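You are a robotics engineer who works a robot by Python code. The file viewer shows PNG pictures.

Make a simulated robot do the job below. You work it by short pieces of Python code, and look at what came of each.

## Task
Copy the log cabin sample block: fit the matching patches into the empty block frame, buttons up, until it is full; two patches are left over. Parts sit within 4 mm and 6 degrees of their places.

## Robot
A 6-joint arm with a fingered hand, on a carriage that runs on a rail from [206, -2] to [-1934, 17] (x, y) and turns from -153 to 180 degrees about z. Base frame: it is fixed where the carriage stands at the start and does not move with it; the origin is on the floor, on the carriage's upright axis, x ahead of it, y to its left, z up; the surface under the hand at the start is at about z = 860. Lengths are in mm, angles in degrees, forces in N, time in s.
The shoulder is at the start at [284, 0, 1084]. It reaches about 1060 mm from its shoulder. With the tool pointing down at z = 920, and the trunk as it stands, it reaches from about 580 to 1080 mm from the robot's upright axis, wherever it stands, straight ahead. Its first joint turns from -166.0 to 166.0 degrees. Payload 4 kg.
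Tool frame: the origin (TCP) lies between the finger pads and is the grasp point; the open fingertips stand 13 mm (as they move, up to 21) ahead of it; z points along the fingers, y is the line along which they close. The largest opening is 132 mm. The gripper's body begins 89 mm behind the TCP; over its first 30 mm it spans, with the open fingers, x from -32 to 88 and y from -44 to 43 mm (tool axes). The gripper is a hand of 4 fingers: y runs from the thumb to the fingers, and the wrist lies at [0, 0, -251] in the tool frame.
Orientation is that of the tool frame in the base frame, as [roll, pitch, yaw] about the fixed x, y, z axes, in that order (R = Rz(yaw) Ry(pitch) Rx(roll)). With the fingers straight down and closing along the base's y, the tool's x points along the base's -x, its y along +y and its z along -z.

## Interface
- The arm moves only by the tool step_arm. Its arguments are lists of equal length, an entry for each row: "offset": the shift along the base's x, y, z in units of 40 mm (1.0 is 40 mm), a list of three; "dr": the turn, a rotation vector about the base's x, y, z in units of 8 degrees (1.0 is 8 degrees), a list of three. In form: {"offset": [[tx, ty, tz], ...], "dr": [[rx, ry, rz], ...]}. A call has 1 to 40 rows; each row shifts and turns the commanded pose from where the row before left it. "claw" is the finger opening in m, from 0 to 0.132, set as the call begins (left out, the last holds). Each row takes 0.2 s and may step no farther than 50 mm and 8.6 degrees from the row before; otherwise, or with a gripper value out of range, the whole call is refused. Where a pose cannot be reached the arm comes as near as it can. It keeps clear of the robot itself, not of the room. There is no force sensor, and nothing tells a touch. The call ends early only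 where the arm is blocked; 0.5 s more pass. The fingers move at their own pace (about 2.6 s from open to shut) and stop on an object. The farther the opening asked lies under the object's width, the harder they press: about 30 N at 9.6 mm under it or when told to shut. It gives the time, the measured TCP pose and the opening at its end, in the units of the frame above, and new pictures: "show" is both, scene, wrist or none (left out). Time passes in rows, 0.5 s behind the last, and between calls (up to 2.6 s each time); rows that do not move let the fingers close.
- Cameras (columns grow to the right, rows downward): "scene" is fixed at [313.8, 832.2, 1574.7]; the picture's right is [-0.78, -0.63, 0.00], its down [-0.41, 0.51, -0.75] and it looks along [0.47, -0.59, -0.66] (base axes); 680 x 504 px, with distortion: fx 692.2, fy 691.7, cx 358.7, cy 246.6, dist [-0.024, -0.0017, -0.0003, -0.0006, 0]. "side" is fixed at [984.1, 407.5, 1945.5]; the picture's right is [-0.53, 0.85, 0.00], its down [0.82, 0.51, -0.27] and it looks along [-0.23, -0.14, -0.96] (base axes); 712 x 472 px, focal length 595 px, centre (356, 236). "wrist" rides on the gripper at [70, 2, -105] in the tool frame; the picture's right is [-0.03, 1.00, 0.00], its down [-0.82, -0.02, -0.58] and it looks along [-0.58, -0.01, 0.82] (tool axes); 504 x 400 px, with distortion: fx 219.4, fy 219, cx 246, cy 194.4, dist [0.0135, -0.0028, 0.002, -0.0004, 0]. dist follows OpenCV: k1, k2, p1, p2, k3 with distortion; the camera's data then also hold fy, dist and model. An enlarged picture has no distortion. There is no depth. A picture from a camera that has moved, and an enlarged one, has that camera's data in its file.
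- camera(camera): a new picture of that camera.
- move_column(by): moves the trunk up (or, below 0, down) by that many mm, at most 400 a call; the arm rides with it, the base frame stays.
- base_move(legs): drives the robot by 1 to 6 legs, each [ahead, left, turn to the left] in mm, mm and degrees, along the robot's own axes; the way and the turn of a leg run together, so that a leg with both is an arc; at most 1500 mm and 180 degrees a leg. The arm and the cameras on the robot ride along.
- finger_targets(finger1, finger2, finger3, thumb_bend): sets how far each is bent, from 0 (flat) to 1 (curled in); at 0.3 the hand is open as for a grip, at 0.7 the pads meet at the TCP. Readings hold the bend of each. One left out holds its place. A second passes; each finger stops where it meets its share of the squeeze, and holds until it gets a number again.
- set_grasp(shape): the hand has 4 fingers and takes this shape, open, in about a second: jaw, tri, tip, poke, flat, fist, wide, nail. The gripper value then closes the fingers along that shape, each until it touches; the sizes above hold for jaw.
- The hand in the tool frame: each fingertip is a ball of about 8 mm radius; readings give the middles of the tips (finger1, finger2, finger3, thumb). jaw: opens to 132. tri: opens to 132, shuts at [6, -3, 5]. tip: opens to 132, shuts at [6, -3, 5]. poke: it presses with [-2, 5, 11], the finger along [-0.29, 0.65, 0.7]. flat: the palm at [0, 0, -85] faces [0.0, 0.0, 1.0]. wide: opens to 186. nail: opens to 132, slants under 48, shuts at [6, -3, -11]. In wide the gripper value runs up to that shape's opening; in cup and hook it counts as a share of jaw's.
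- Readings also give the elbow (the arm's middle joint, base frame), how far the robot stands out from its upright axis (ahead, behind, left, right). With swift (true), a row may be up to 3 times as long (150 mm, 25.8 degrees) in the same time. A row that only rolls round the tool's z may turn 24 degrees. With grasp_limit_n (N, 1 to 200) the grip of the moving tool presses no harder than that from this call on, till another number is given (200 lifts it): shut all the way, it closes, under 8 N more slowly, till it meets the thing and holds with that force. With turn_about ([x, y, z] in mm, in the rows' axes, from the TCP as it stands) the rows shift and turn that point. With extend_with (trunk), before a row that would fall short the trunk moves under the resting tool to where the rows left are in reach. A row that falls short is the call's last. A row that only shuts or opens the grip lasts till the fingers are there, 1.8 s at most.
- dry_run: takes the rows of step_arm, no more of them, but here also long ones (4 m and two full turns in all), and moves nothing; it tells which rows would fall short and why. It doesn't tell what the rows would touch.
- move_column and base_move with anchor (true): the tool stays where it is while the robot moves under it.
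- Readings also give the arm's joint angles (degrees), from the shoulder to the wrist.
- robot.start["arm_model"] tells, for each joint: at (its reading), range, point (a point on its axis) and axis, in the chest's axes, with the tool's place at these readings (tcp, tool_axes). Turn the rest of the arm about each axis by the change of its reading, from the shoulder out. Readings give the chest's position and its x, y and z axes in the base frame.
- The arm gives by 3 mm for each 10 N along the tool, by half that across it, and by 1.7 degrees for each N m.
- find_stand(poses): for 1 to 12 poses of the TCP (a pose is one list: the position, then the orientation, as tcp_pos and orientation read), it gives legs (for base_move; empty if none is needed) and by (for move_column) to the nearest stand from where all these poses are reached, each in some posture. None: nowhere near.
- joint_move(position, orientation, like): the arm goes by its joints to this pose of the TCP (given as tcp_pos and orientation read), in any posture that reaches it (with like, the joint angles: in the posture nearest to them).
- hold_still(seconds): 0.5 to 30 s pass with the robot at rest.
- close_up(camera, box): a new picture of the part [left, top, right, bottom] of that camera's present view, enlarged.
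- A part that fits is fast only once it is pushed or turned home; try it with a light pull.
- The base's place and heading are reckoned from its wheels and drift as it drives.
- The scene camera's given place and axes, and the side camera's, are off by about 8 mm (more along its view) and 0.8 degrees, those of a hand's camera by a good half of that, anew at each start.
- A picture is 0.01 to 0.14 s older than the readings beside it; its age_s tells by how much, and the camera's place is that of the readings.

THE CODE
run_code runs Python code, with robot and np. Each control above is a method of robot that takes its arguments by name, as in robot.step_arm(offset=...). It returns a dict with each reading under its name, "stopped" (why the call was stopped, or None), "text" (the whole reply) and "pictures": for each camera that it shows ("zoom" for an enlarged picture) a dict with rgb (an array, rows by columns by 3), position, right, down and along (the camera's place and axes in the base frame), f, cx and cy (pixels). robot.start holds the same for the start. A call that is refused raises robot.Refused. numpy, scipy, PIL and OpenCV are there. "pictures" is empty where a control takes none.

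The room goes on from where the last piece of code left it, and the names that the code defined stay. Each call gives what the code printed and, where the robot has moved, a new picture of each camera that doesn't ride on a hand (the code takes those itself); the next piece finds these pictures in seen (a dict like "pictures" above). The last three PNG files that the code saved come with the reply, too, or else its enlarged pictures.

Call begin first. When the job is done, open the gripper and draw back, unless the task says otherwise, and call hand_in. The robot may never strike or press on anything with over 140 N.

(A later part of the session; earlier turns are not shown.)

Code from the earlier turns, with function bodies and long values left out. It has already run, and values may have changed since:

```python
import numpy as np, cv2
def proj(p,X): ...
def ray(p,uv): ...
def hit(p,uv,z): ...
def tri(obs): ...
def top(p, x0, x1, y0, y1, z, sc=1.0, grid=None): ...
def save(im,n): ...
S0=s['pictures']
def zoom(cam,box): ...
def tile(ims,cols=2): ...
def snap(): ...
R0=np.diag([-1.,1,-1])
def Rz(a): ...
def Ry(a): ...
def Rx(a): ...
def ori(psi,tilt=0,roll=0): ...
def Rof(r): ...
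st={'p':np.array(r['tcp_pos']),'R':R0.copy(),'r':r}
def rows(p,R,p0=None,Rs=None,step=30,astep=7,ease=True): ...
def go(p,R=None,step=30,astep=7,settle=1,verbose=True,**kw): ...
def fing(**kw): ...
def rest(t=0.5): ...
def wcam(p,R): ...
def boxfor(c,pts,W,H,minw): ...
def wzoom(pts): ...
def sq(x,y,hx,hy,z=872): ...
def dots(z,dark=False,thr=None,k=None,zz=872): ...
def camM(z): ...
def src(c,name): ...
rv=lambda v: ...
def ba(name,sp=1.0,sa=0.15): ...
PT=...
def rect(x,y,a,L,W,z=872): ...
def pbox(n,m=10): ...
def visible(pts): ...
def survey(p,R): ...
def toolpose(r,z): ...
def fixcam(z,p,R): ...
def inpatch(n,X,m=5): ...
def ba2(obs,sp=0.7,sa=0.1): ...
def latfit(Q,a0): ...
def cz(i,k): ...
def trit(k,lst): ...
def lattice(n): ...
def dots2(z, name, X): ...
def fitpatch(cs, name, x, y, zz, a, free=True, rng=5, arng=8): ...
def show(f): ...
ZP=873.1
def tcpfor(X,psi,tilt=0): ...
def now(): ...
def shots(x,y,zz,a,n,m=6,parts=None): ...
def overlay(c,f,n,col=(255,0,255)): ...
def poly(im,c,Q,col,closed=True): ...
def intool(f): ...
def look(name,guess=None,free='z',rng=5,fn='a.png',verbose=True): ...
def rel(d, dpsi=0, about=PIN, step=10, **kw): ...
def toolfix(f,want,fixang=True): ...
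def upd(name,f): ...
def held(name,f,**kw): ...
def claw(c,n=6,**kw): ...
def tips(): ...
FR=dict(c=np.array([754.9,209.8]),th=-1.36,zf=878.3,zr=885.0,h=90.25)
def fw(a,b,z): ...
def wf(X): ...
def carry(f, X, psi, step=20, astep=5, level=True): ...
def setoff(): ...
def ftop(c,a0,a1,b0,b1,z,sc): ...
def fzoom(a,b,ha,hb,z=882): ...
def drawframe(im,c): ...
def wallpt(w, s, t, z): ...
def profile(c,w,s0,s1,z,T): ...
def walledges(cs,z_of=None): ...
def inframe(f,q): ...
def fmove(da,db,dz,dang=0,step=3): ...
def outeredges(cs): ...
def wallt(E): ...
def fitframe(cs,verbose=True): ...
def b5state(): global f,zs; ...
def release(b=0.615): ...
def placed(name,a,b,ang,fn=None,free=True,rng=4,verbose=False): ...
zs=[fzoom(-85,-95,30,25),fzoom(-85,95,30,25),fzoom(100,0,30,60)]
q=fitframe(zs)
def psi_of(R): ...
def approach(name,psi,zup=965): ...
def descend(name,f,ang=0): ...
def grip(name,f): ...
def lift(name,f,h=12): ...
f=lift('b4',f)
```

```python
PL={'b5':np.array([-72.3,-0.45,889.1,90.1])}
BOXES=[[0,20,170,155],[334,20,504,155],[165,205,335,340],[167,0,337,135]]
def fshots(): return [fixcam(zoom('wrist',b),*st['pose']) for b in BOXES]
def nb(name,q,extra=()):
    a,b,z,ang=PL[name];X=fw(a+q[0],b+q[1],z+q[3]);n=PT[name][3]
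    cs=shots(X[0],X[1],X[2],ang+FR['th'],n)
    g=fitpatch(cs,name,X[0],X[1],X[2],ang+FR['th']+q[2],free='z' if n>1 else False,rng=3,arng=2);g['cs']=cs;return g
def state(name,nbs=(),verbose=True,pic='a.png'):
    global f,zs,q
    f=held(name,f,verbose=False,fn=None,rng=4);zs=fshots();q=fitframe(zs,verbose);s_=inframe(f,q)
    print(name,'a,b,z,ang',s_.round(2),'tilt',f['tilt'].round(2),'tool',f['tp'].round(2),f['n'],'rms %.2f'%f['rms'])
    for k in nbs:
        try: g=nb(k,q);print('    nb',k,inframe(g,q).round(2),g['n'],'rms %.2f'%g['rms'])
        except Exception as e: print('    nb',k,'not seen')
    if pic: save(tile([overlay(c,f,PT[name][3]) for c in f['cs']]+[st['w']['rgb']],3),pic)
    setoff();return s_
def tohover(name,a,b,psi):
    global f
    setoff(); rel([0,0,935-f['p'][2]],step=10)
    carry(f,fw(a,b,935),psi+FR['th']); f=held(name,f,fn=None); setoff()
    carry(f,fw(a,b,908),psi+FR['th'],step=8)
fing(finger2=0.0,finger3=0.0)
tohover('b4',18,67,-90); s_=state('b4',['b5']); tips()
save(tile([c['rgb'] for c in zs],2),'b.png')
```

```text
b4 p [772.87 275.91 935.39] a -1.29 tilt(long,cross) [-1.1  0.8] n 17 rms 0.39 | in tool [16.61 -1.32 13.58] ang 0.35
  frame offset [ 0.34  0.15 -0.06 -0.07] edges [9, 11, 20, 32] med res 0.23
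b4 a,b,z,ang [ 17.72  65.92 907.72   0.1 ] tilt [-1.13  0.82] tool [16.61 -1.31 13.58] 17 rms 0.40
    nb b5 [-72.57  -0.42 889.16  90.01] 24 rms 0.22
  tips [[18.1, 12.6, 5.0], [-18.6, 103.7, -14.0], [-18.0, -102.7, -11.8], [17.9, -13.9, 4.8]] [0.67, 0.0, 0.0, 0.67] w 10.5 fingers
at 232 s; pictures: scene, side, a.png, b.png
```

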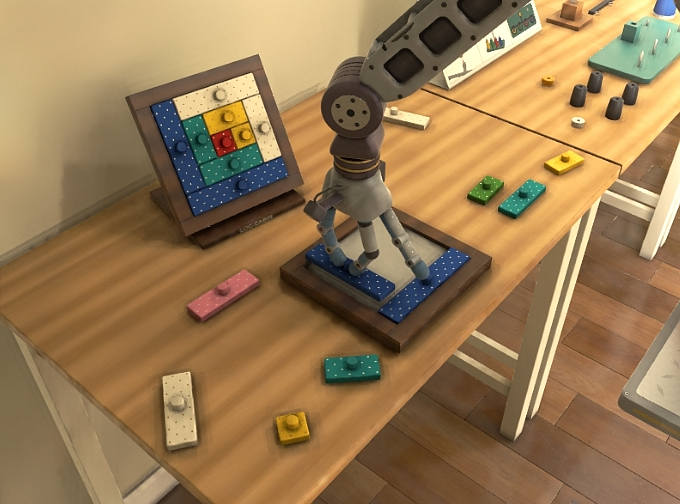

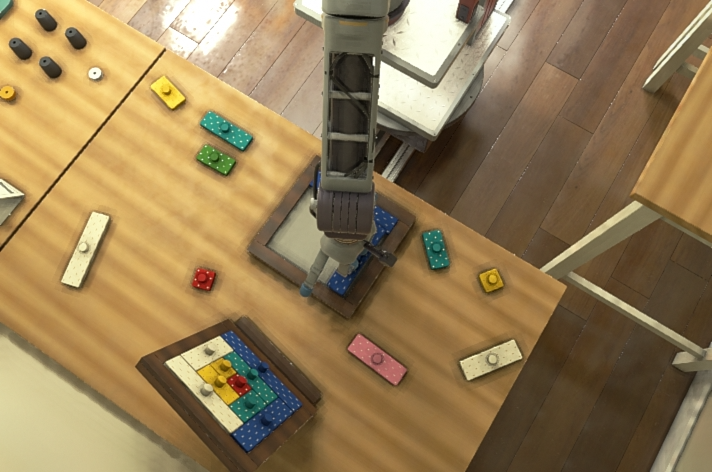

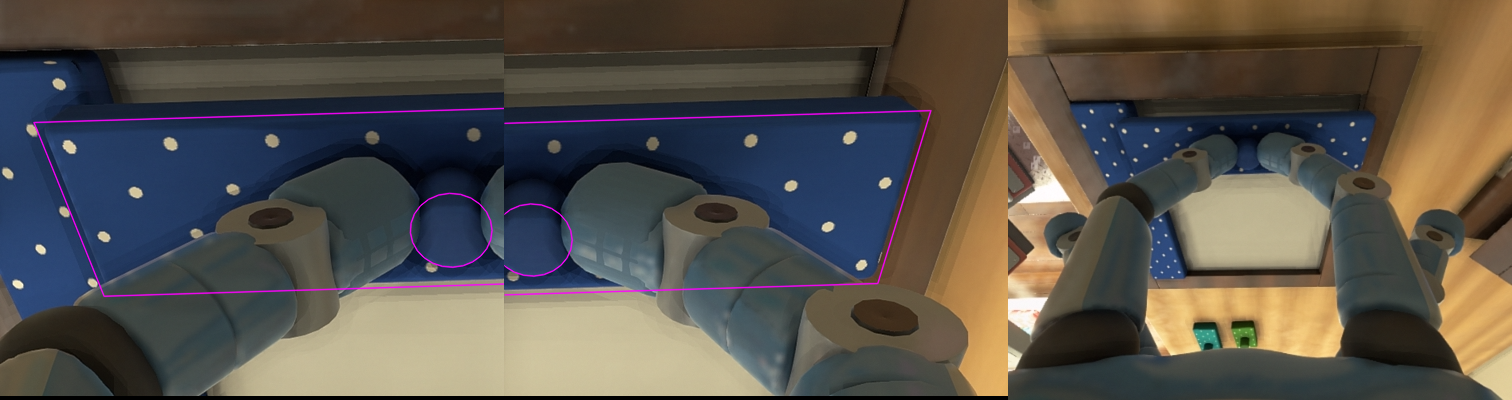

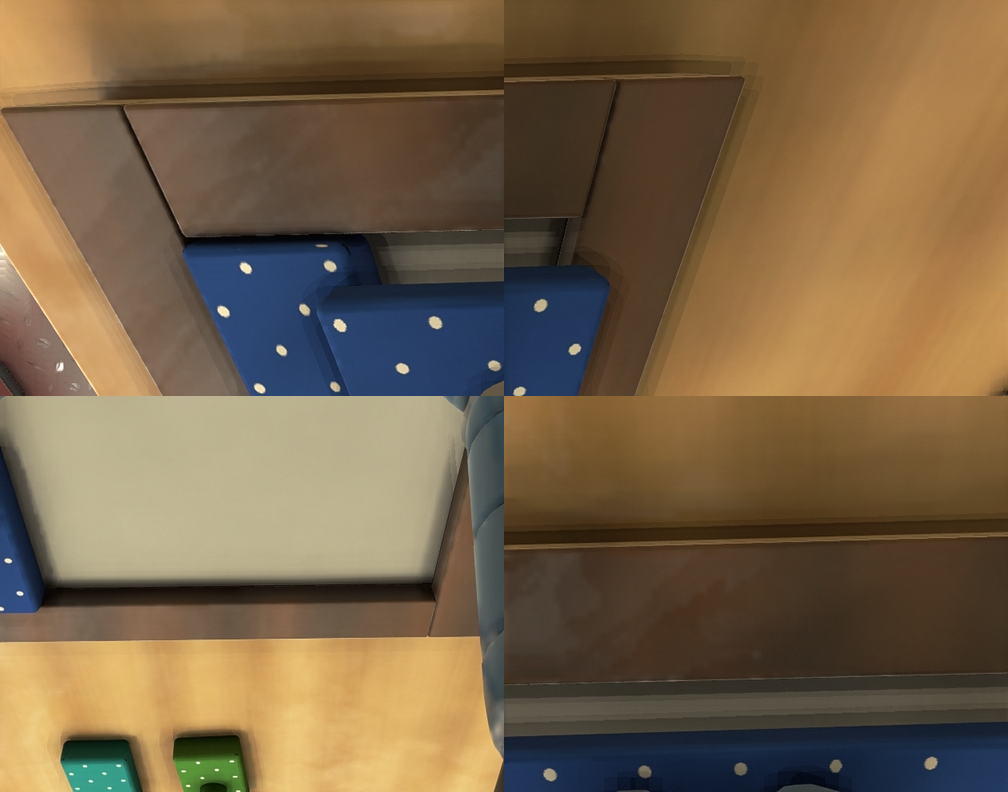

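```python
PL['b5']=np.array([-72.57,-0.42,889.16,90.0])
def angerr(s_,ang): return (ang-s_[3]+45)%90-45
def insert(name,a,b,ang,s_,maxn=12,zend=889.5):
    t0=f['tilt'].copy();z0=f['tp'][2];caught=0
    for k in range(maxn):
        dt=f['tilt']-t0;u=wf(f['p']+f['R'][:,0])-wf(f['p']);v=wf(f['p']+f['R'][:,1])-wf(f['p'])
        if s_[2]<zend and abs(f['tilt']).max()<0.8: print('DOWN');return s_
        e=np.array([a,b])-s_[:2]
        low=s_[2]<891.2
        if (abs(dt[0])>0.9 and abs(f['tilt'][0])>0.5 or abs(dt[1])>2 and abs(f['tilt'][1])>1.5 or z0-f['tp'][2]>0.55) and not low:
            caught+=1;print('CAUGHT',dt.round(1));return s_
        dz=-min(s_[2]-901,6) if s_[2]>902.5 else (-1.6 if s_[2]>893.5 else -min(2.2,max(0.7,s_[2]-889.1)))
        if 897.5<s_[2]<=902.5 and abs(e@u)>0.6 and k<maxn-5: dz=-0.2
        d=np.clip(e*0.7,-1.2,1.2) if s_[2]<902.5 else e*0.8
        fmove(d[0],d[1],dz,angerr(s_,ang) if abs(angerr(s_,ang))>0.3 else 0); s_=state(name,verbose=False)
    return s_
s_=insert('b4',17.9,68,0,s_)
```

```text
b4 a,b,z,ang [ 18.7   68.33 901.14   0.07] tilt [-1.17  0.88] tool [16.6  -1.33 13.59] 17 rms 0.42
b4 a,b,z,ang [ 18.71  68.31 901.15   0.09] tilt [-1.17  0.87] tool [16.6  -1.33 13.59] 17 rms 0.42
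b4 a,b,z,ang [ 17.33  67.1  899.99   0.08] tilt [-1.23  0.85] tool [16.6  -1.32 13.59] 17 rms 0.39
b4 a,b,z,ang [ 17.5   68.68 898.75   0.03] tilt [-1.2   1.01] tool [16.61 -1.32 13.59] 17 rms 0.35
b4 a,b,z,ang [ 18.13  67.85 897.63   0.13] tilt [-1.2   0.99] tool [16.59 -1.32 13.62] 17 rms 0.36
b4 a,b,z,ang [ 17.43  67.08 896.57   0.1 ] tilt [-1.22  0.86] tool [16.59 -1.32 13.6 ] 17 rms 0.42
b4 a,b,z,ang [ 18.17  67.76 895.49   0.14] tilt [-1.17  1.06] tool [16.61 -1.32 13.59] 17 rms 0.36
b4 a,b,z,ang [ 18.2   67.84 894.01   0.15] tilt [-1.17  1.06] tool [16.6  -1.33 13.61] 17 rms 0.35
b4 a,b,z,ang [ 18.22  67.93 892.62   0.14] tilt [-1.17  0.89] tool [16.6  -1.31 13.58] 17 rms 0.40
b4 a,b,z,ang [ 17.71  68.65 890.56   0.03] tilt [-0.97  0.54] tool [16.54 -1.28 13.54] 17 rms 0.40
b4 a,b,z,ang [ 18.43  67.09 889.14   0.29] tilt [0.02 0.  ] tool [16.47 -1.32 13.12] 17 rms 0.39
DOWN
at 250 s; pictures: scene, side, a.png
```

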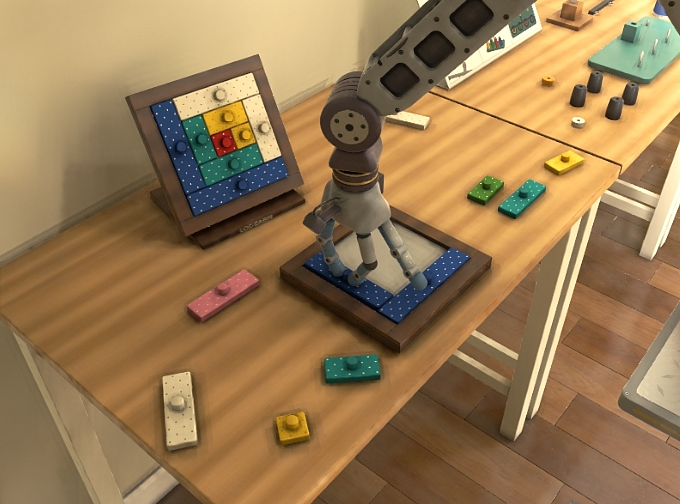

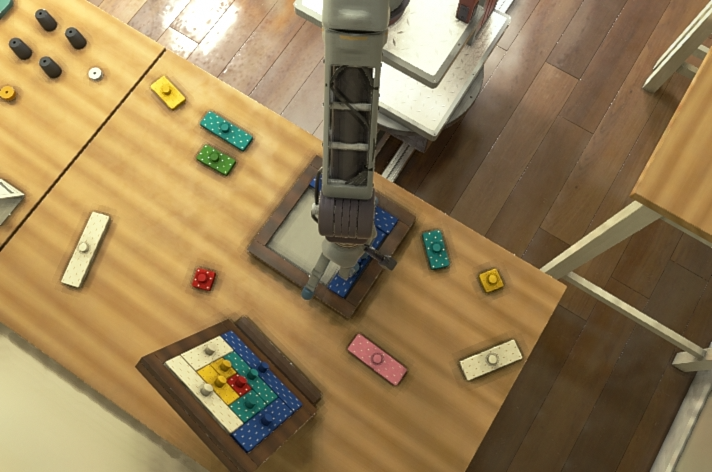

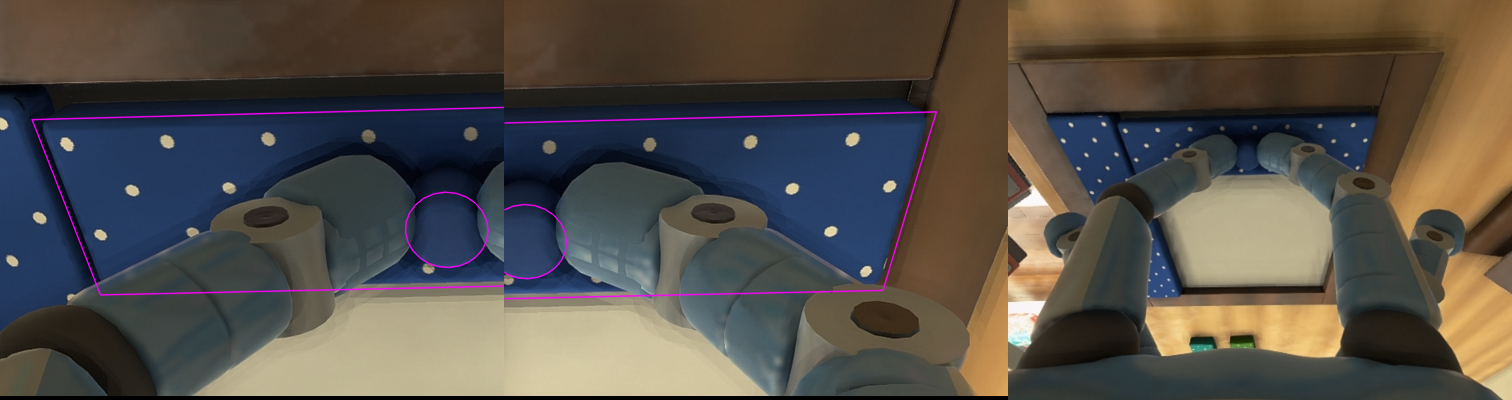

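```python
def slide(name,a,b,ang,s_,push,maxn=7,tol=0.25):
    # push: unit direction (a,b) toward the wall that it should touch
    push=np.array(push,float); fmove(0,0,0.9); s_=state(name,verbose=False)
    for k in range(maxn):
        e=np.array([a,b])-s_[:2];m=push!=0
        if ((e*np.sign(push))[m]<tol).all(): break
        if abs(f['tilt']).max()>2.0 and np.abs(e[m]).max()<1: break
        d=np.where(m,np.where(e*np.sign(push)<tol,0,np.where(abs(e)>1.6,e*0.85,np.sign(push)*0.8)),np.clip(e*0.5,-0.5,0.5))
        fmove(d[0],d[1],0,step=1.5); s_=state(name,verbose=False)
    return s_
def finish(name,nbs=(),up=25):
    global f
    release(); rel([0,0,up],step=6); s_=PL[name]
    f=placed(name,s_[0],s_[1],s_[3],'a.png',free=True if PT[name][3]>1 else 'z');q=fitframe(fshots());PL[name]=inframe(f,q);print('PLACED',name,PL[name].round(2),f['tilt'].round(2),f['n'])
    for k in nbs:
        try: g=nb(k,q);print('    nb',k,inframe(g,q).round(2),g['n'],'rms %.2f'%g['rms'])
        except Exception as e: print('    nb',k,'not seen')
s_=slide('b4',18.0,72.55,0,s_,[0,1]); PL['b4']=s_
if s_[1]>72.0: finish('b4',['b5'])
```

```text
b4 a,b,z,ang [ 18.44  66.93 889.09   0.31] tilt [ 0.   -0.04] tool [16.39 -1.25 13.41] 17 rms 0.39
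b4 a,b,z,ang [ 17.62  72.32 889.29  -0.04] tilt [-0.06 -0.9 ] tool [16.07 -1.24 13.35] 17 rms 0.46
  tips [[17.7, 22.8, 4.6], [-18.6, 103.7, -14.0], [-17.6, -106.8, -15.6], [17.6, -19.8, 2.4]] [0.61, 0.0, 0.0, 0.61] w 26.6 fingers
  frame offset [ 0.05  1.16 -0.18  0.35] edges [9, 13, 20, 0] med res 0.43
PLACED b4 [ 16.99  72.02 889.13   0.08] [-0.02 -0.12] 21
    nb b5 [-72.46  -0.87 889.07  90.12] 27 rms 0.16
at 258 s; pictures: scene, side, a.png
```

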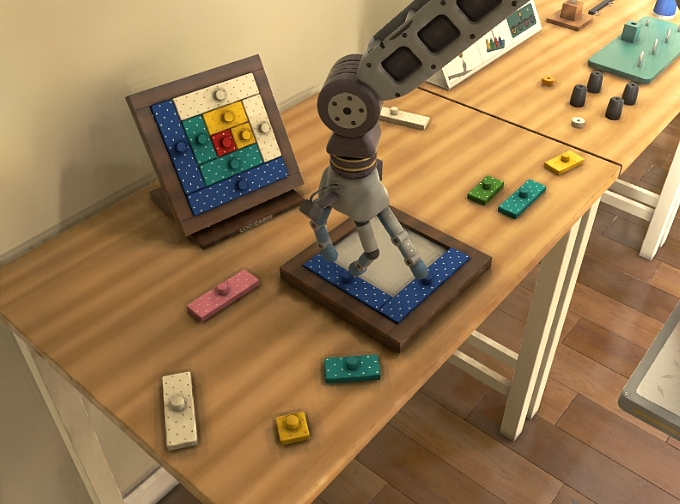

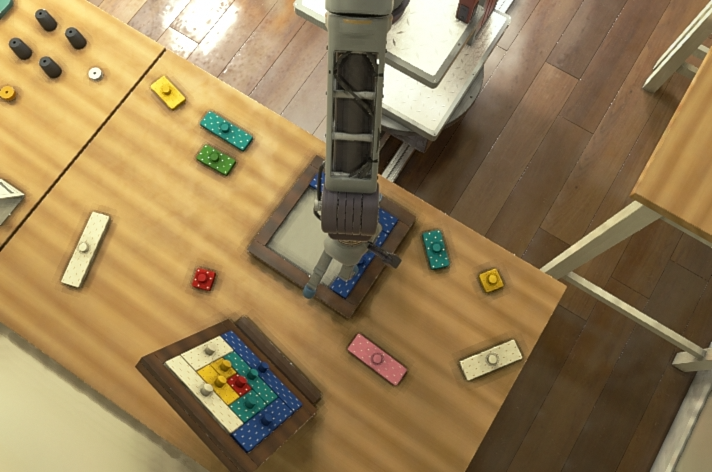

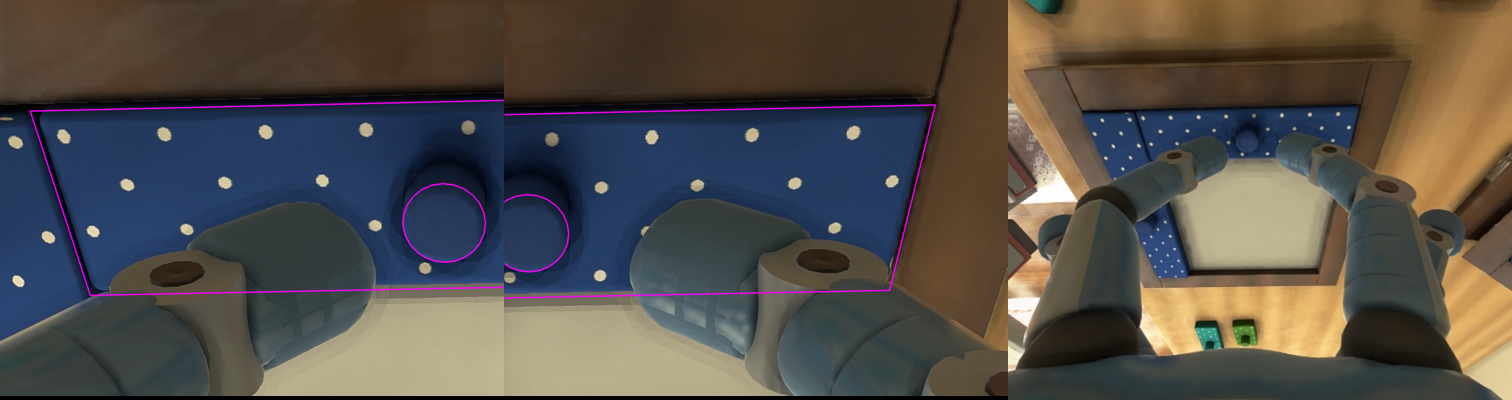

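```python
PL['b4'][1]=72.4
sc=S0['scene']
for n_,uv in dict(sign_front=(450,88),sign_back=(380,66),table_far_seam=(366,67),table_far_left=(0,265),stand_r=(304,201),stand_l=(203,249)).items(): print(n_,hit(sc,np.array(uv,float),863).round(0))
save(zoom('scene',[330,0,530,150])['rgb'],'b.png')
rel([0,0,965-st['p'][2]],step=20)
x_,y_,a_,n_=PT['c4']
for zz in (965,886):
    p,R=tcpfor([x_,y_,zz-13],a_-90);o,d=rows(p,R);r=robot.dry_run(offset=o,dr=d);print(r['text'])
```

```text
sign_front [1000. -324.  863.]
sign_back [1178. -311.  863.]
table_far_seam [1199. -288.  863.]
table_far_left [1226.  575.  863.]
stand_r [973. 164. 863.]
stand_l [1013.  355.  863.]
every row is in reach
fingertips at the last pose, as now bent (base frame): [[1044.0, -164.0, 960.0], [1132.0, -178.0, 979.0], [931.0, -231.0, 979.0], [1004.0, -174.0, 962.0]]
every row is in reach
fingertips at the last pose, as now bent (base frame): [[1044.0, -164.0, 881.0], [1132.0, -178.0, 900.0], [931.0, -231.0, 900.0], [1004.0, -174.0, 883.0]]
at 259 s; pictures: scene, side, b.png
```

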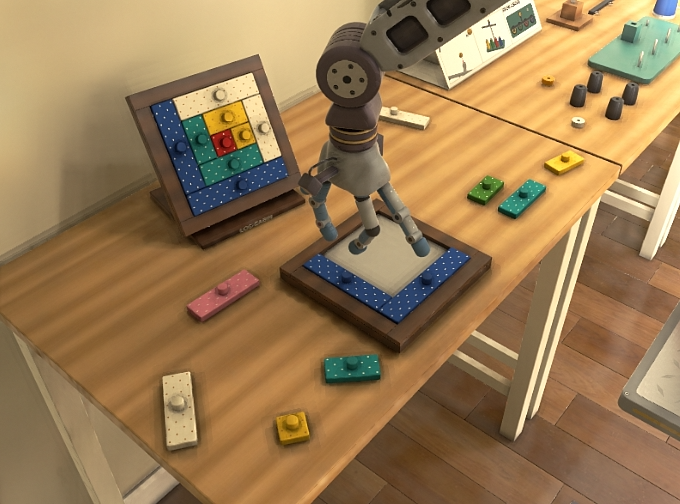

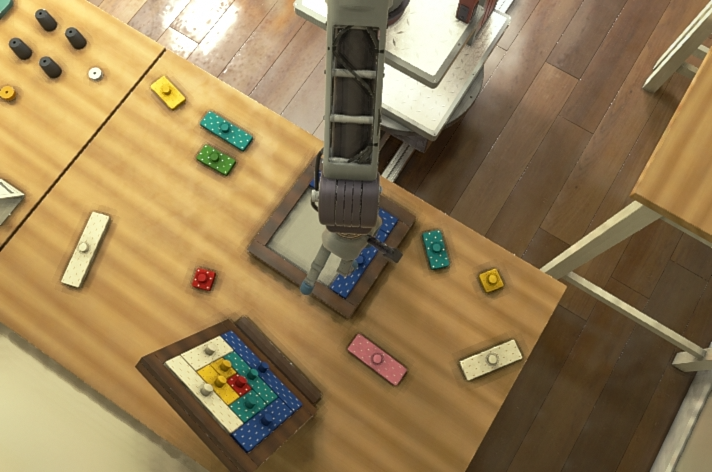

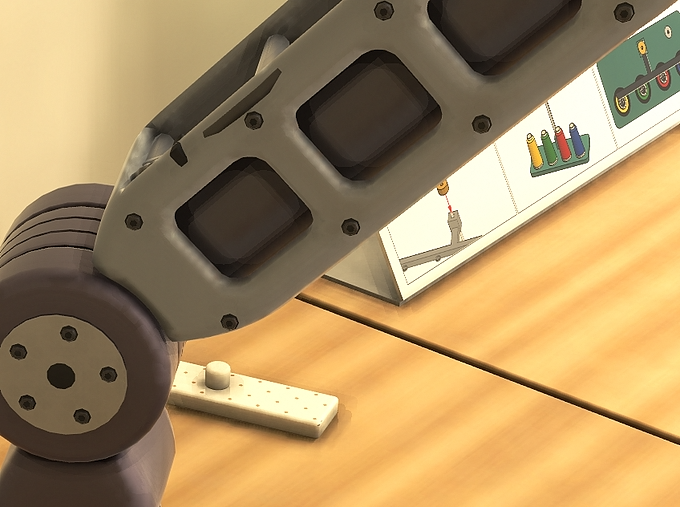

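```python
go([800,-120,965],ori(-75),verbose=False)
f=approach('c4',PT['c4'][2]-90)
```

```text
c4 p [1023.31 -165.98  872.96] a 14.74 tilt(long,cross) [ 0. -0.] n 22 rms 0.26 | in tool [15.86 -1.46 52.25] ang -0.36
  tips [[17.5, 21.2, 5.0], [-18.1, 22.1, 4.8], [-17.9, -21.8, 4.3], [17.8, -22.6, 6.1]] [0.62, 0.62, 0.62, 0.62] w 27.5 tip
[13.7, 62.7, 0.0, 43.5, 0.0, 73.9, -28.8]
at 269 s; pictures: scene, side, a.png
```

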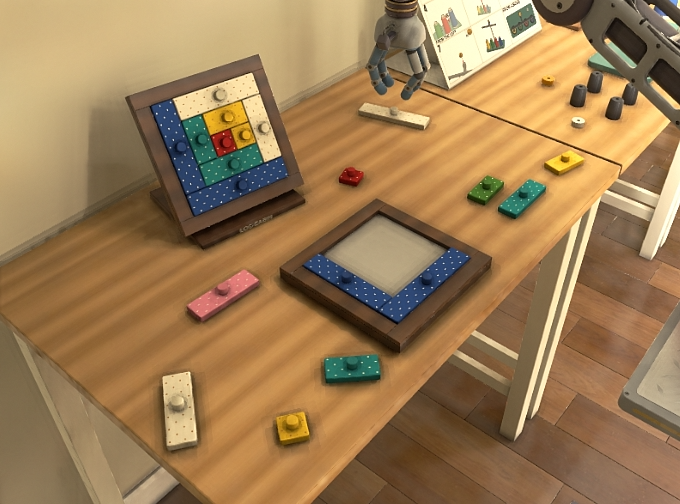

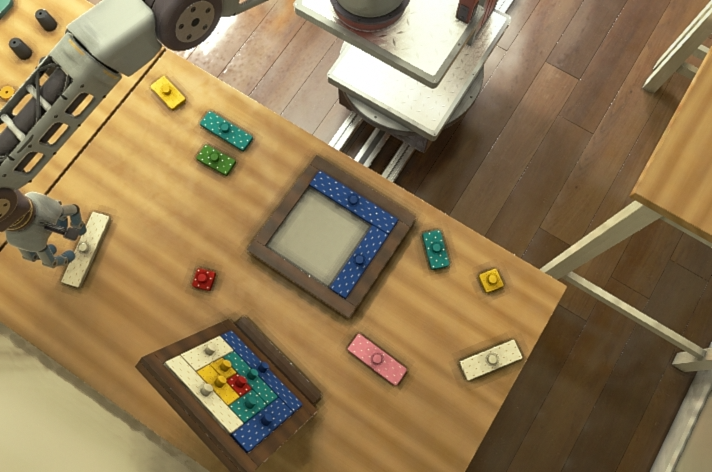

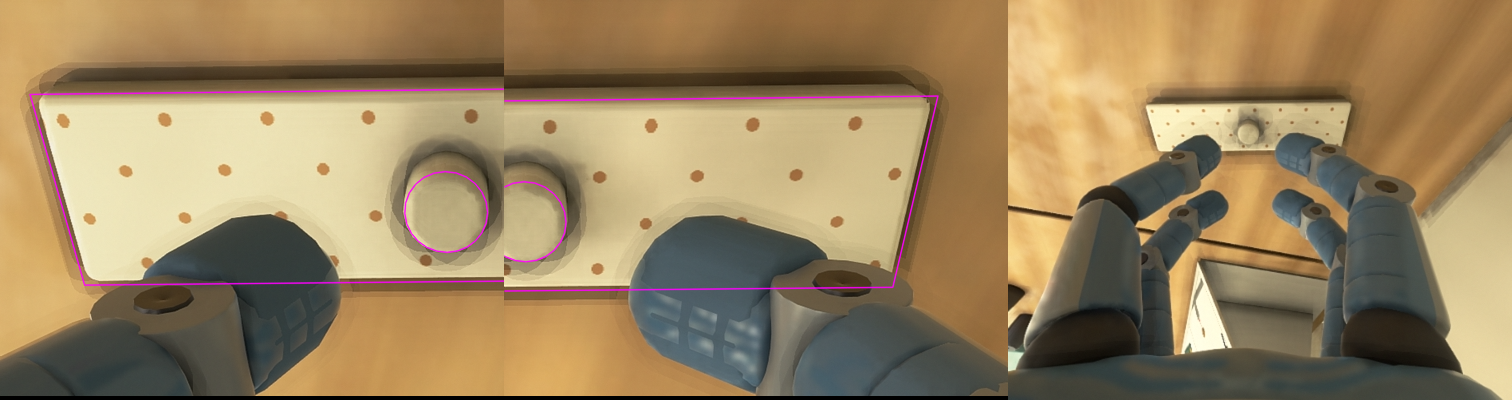

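```python
f=descend('c4',f); f=grip('c4',f)
assert 8<st['r']['width']<14 and abs(f['tp'][0]-17.8)<2 and abs(f['tp'][1])<2.5
f=lift('c4',f)
```

```text
c4 p [1023.79 -167.01  873.43] a 14.72 tilt(long,cross) [ 0. -0.] n 19 rms 0.28 | in tool [18.8   0.14 26.13] ang 0.14
c4 p [1023.66 -166.82  873.62] a 14.68 tilt(long,cross) [ 0. -0.] n 14 rms 0.21 | in tool [16.81  0.99 16.68] ang 0.14
c4 p [1023.96 -167.08  873.26] a 14.73 tilt(long,cross) [-0. -0.] n 14 rms 0.21 | in tool [18.13  0.28 14.38] ang 0.16
c4 p [1023.54 -167.57  873.49] a 14.97 tilt(long,cross) [-0.2 -0.1] n 16 rms 0.17 | in tool [17.69 -0.27 14.09] ang 0.39
  tips [[17.6, 13.1, 5.3], [-18.3, 8.3, 3.0], [-18.0, -6.5, 2.2], [17.9, -12.7, 5.0]] [0.67, 0.71, 0.71, 0.67] w 10.6 tip
c4 p [1024.64 -167.3   885.87] a 15.06 tilt(long,cross) [-0.4  0.3] n 15 rms 0.18 | in tool [17.57 -0.74 14.17] ang 0.48
  tips [[17.6, 13.1, 5.3], [-18.0, 103.8, -13.5], [-18.0, -103.8, -13.1], [18.4, -13.2, 6.5]] [0.67, 0.0, 0.0, 0.67] w 11.7 fingers
at 287 s; pictures: scene, side, a.png
```

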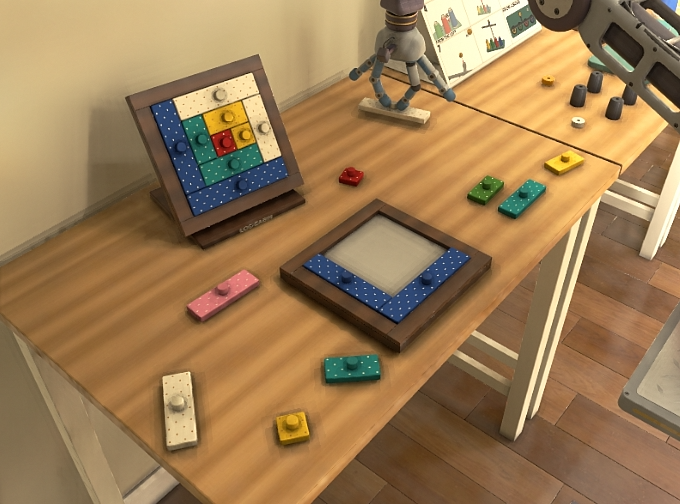

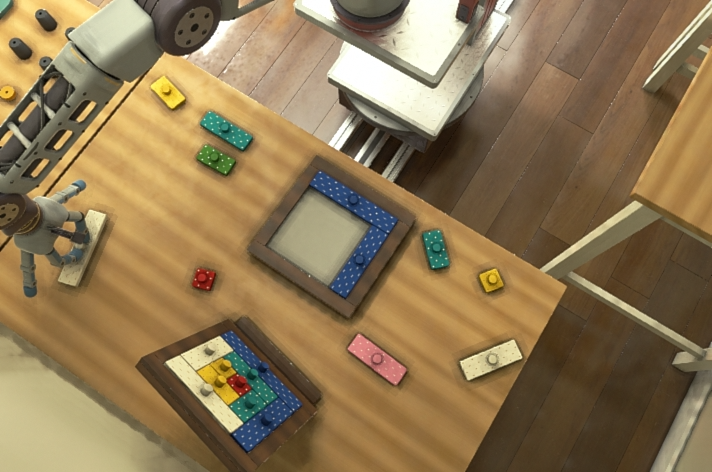

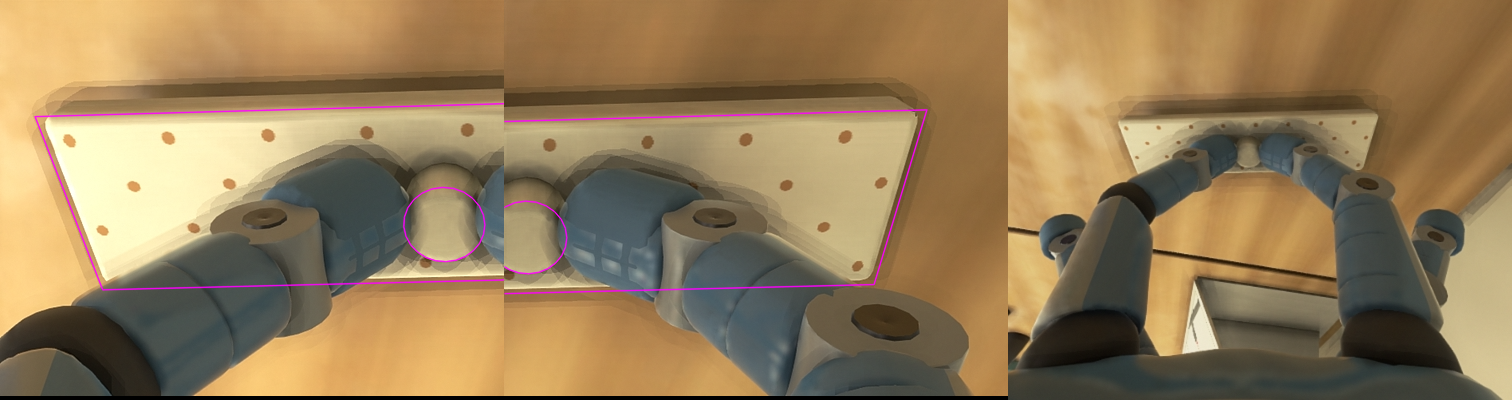

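```python
setoff(); rel([0,0,940-f['p'][2]],step=10)
carry(f,[830,-110,940],-40); f=held('c4',f,fn=None)
tohover('c4',68,-17.9,0); s_=state('c4',['b4'])
save(tile([c['rgb'] for c in zs],2),'b.png')
```

```text
c4 p [ 829.69 -109.62  938.13] a 49.88 tilt(long,cross) [-0.2  0.7] n 16 rms 0.16 | in tool [17.45 -0.67 14.17] ang 0.48
c4 p [822.56 189.14 933.9 ] a 88.50 tilt(long,cross) [0.1 0.6] n 14 rms 0.16 | in tool [17.36 -0.66 14.16] ang 0.50
  frame offset [ 0.    0.68 -0.07  0.08] edges [0, 0, 14, 12] med res 0.20
c4 a,b,z,ang [ 69.14 -17.21 909.47  90.51] tilt [0.08 0.59] tool [17.36 -0.65 14.19] 14 rms 0.15
    nb b4 [ 17.13  72.31 889.29   0.02] 13 rms 0.19
at 301 s; pictures: scene, side, a.png, b.png
```

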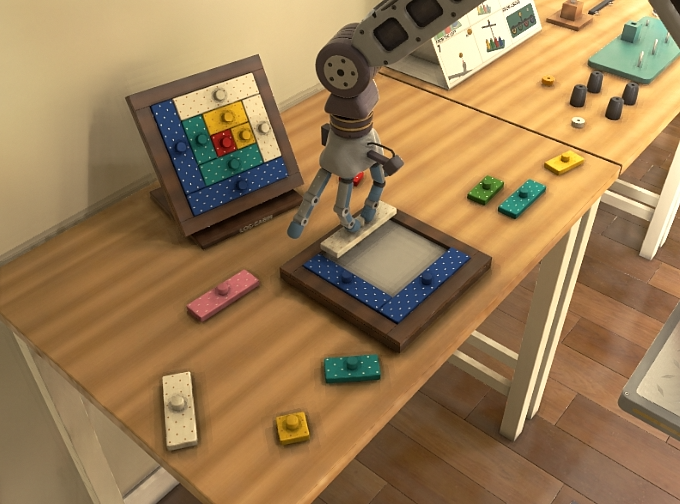

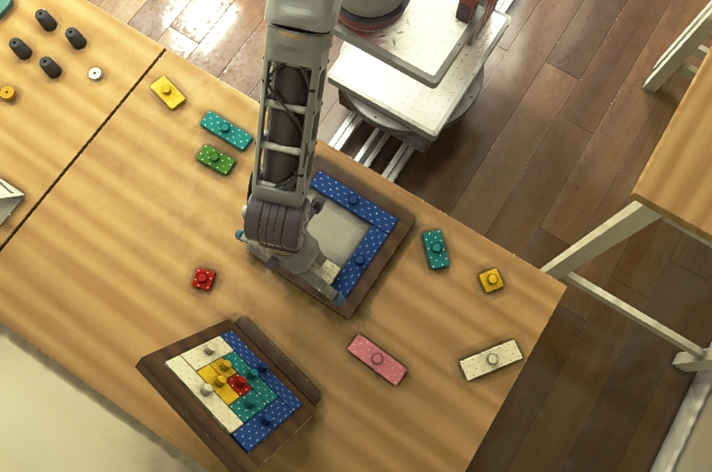

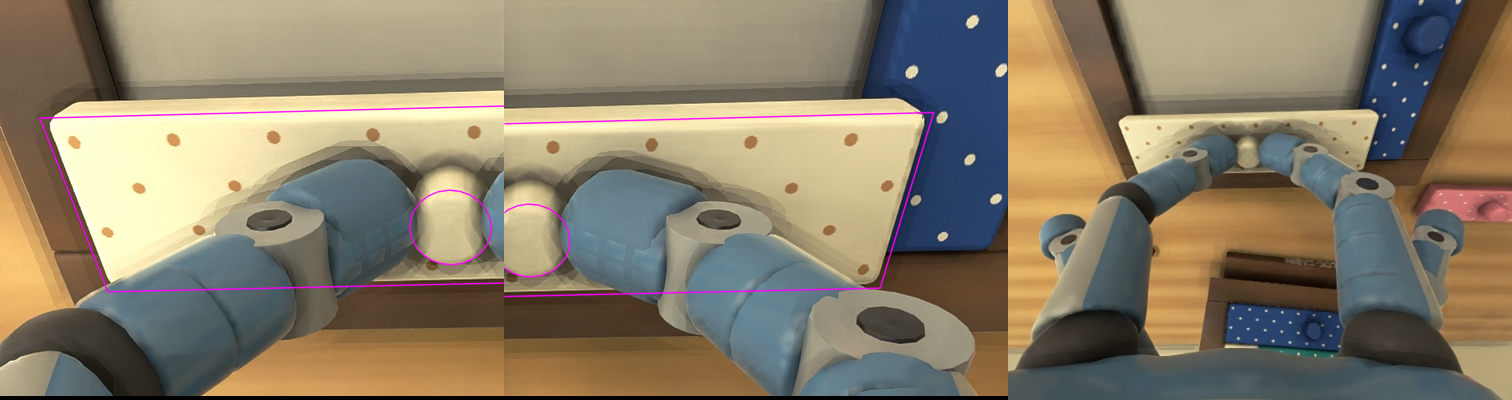

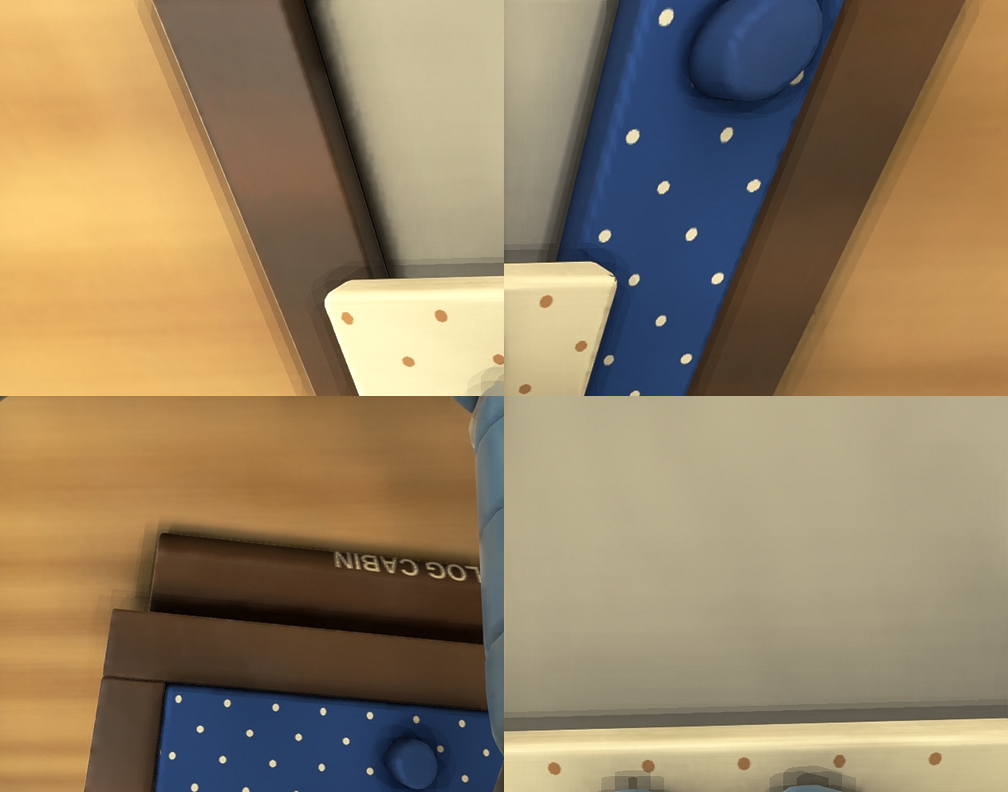

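```python
BOXES=[[0,20,170,155],[334,20,504,155],[165,215,335,350],[167,0,337,135],[175,125,325,245]]
s_=state('c4',['b4'])
s_=insert('c4',68,-17.95,90,s_,maxn=14)
```

```text
frame offset [ 0.19  0.67 -0.07  0.08] edges [0, 16, 14, 12] med res 0.24
c4 a,b,z,ang [ 68.94 -17.2  909.45  90.5 ] tilt [0.07 0.69] tool [17.36 -0.65 14.21] 15 rms 0.15
    nb b4 [ 16.95  72.31 889.3    0.02] 13 rms 0.19
c4 a,b,z,ang [ 67.79 -17.78 904.44  89.95] tilt [-0.   0.7] tool [17.36 -0.65 14.21] 15 rms 0.16
c4 a,b,z,ang [ 69.28 -17.83 900.65  89.96] tilt [-0.01  0.66] tool [17.35 -0.65 14.22] 15 rms 0.17
c4 a,b,z,ang [ 68.19 -18.78 898.98  90.01] tilt [0.07 0.6 ] tool [17.36 -0.65 14.17] 14 rms 0.16
c4 a,b,z,ang [ 68.19 -18.79 898.98  89.99] tilt [0.07 0.6 ] tool [17.36 -0.66 14.17] 14 rms 0.16
c4 a,b,z,ang [ 67.46 -18.01 898.9   89.98] tilt [0.03 0.55] tool [17.36 -0.66 14.18] 14 rms 0.17
c4 a,b,z,ang [ 68.23 -17.41 897.3   89.97] tilt [0.05 0.57] tool [17.35 -0.65 14.2 ] 14 rms 0.17
c4 a,b,z,ang [ 67.45 -18.03 896.22  89.96] tilt [0.03 0.55] tool [17.36 -0.66 14.18] 14 rms 0.16
c4 a,b,z,ang [ 66.8  -17.27 894.09  89.97] tilt [0.01 0.66] tool [17.35 -0.64 14.22] 15 rms 0.17
c4 a,b,z,ang [ 67.75 -18.32 892.98  89.93] tilt [0.03 0.63] tool [17.35 -0.66 14.19] 14 rms 0.17
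c4 a,b,z,ang [ 68.44 -17.62 890.9   89.94] tilt [-0.    0.59] tool [17.36 -0.66 14.19] 14 rms 0.17
c4 a,b,z,ang [ 69.23 -18.31 889.15  89.96] tilt [-0.03  0.03] tool [17.23 -0.63 14.02] 15 rms 0.17
DOWN
at 320 s; pictures: scene, side, a.png
```

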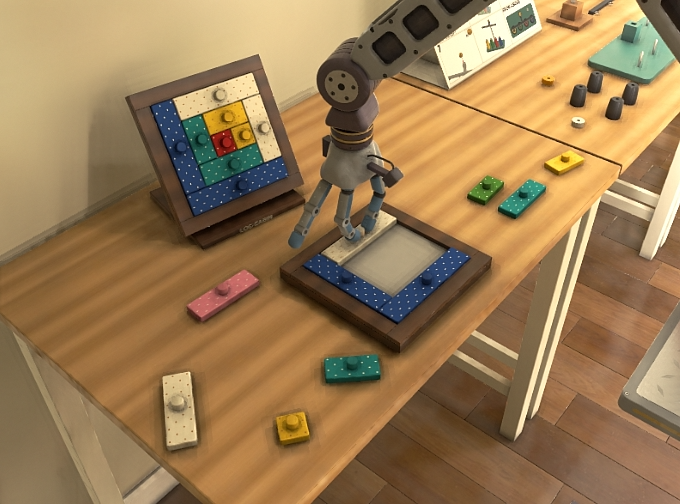

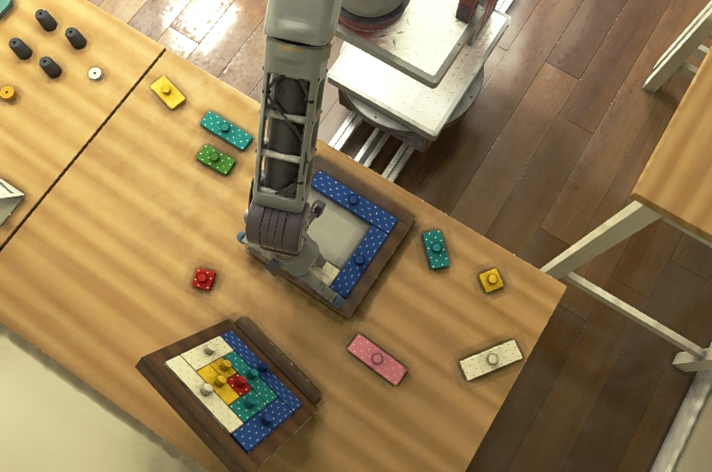

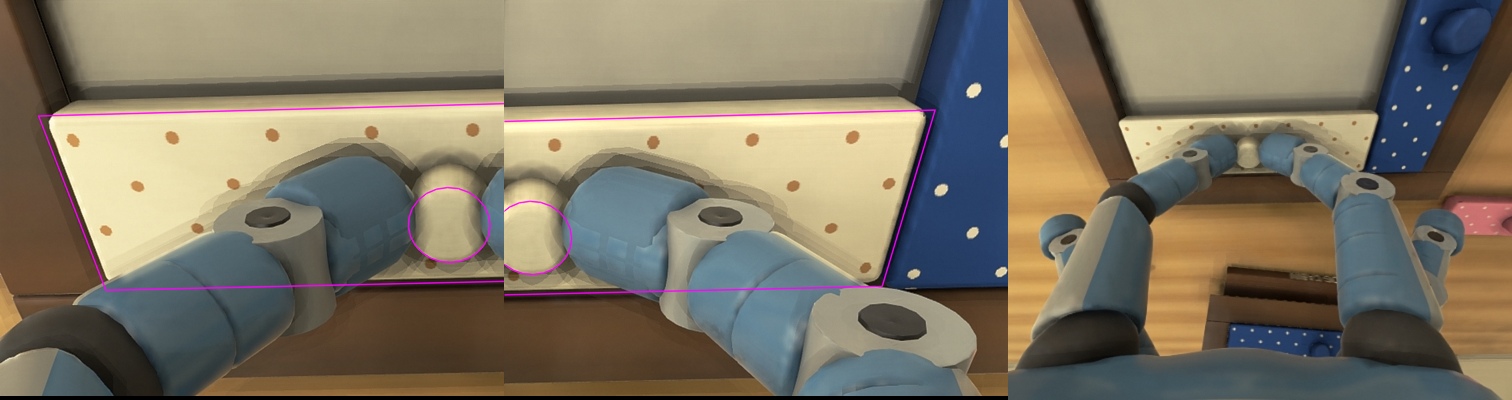

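```python
s_=slide('c4',72.55,-18.0,90,s_,[1,0]); PL['c4']=s_
if s_[0]>72.0: finish('c4',['b4'])
```

```text
c4 a,b,z,ang [ 69.19 -18.33 889.19  89.95] tilt [-0.02  0.02] tool [17.23 -0.63 14.01] 15 rms 0.17
c4 a,b,z,ang [ 71.28 -18.2  889.16  89.8 ] tilt [-0.   -0.09] tool [17.37 -0.75 13.65] 14 rms 0.16
c4 a,b,z,ang [ 72.13 -17.66 889.18  89.74] tilt [ 0.03 -0.09] tool [17.23 -0.74 13.93] 14 rms 0.16
c4 a,b,z,ang [ 72.15 -17.64 889.16  89.76] tilt [ 0.03 -0.12] tool [17.23 -0.73 13.94] 14 rms 0.16
c4 a,b,z,ang [ 72.77 -18.03 889.6   89.99] tilt [0.01 1.61] tool [17.71 -0.69 13.91] 14 rms 0.16
  tips [[17.9, 23.6, 4.8], [-18.0, 103.8, -13.5], [-17.5, -104.7, -13.9], [17.9, -19.0, 1.7]] [0.61, 0.0, 0.0, 0.61] w 26.7 fingers
  frame offset [ 0.17  0.56 -0.23 -0.2 ] edges [0, 14, 11, 13] med res 0.21
PLACED c4 [ 72.57 -18.57 889.11  90.08] [ 0.05 -0.03] 22
    nb b4 [ 16.9   72.42 889.21  -0.01] 16 rms 0.28
at 332 s; pictures: scene, side, a.png
```

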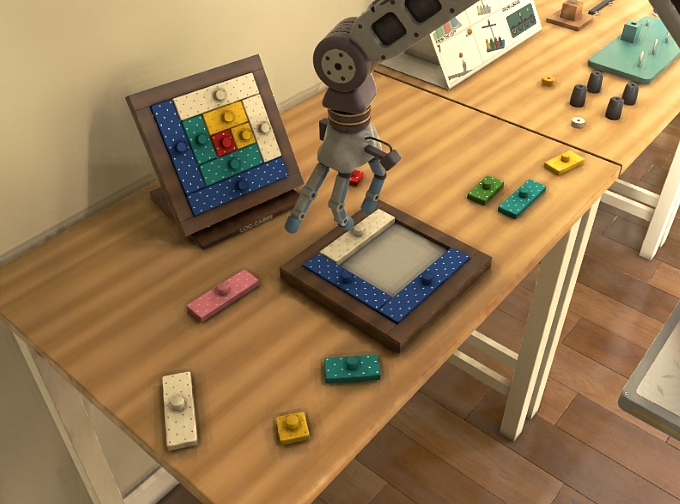

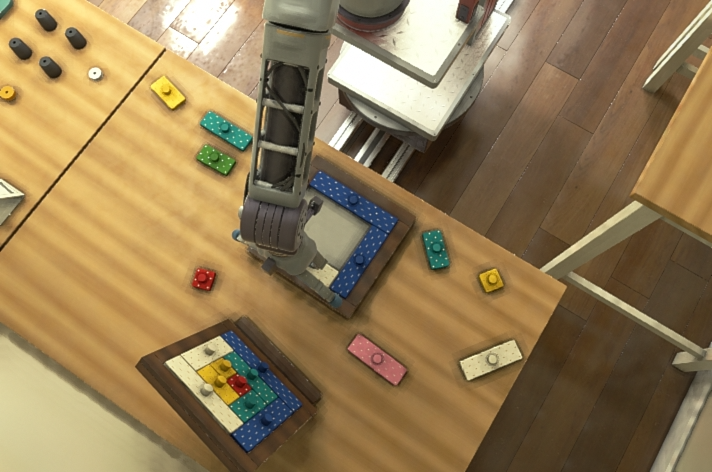

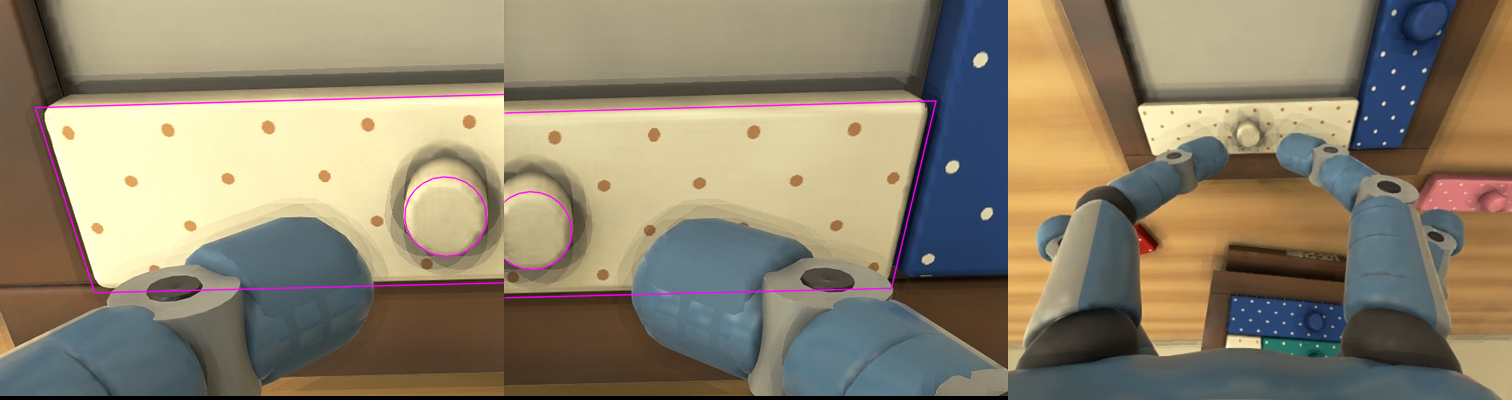

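```python
PL['b4']=np.array([16.95,72.4,889.15,0.0])
rel([0,0,965-st['p'][2]],step=20); go([760,330,965],ori(-50),verbose=False)
f=approach('c3',PT['c3'][2]-270)
```

```text
c3 p [799.25 574.63 872.67] a 143.71 tilt(long,cross) [0. 0.] n 18 rms 0.18 | in tool [19.58 -1.16 52.44] ang -0.12
  tips [[18.7, 22.2, 5.1], [-17.9, 21.9, 4.3], [-18.3, -21.8, 5.6], [17.8, -21.6, 6.5]] [0.62, 0.62, 0.62, 0.62] w 27.2 tip
[-48.0, 59.6, 0.0, 49.8, -0.1, 70.8, 84.2]
at 343 s; pictures: scene, side, a.png
```

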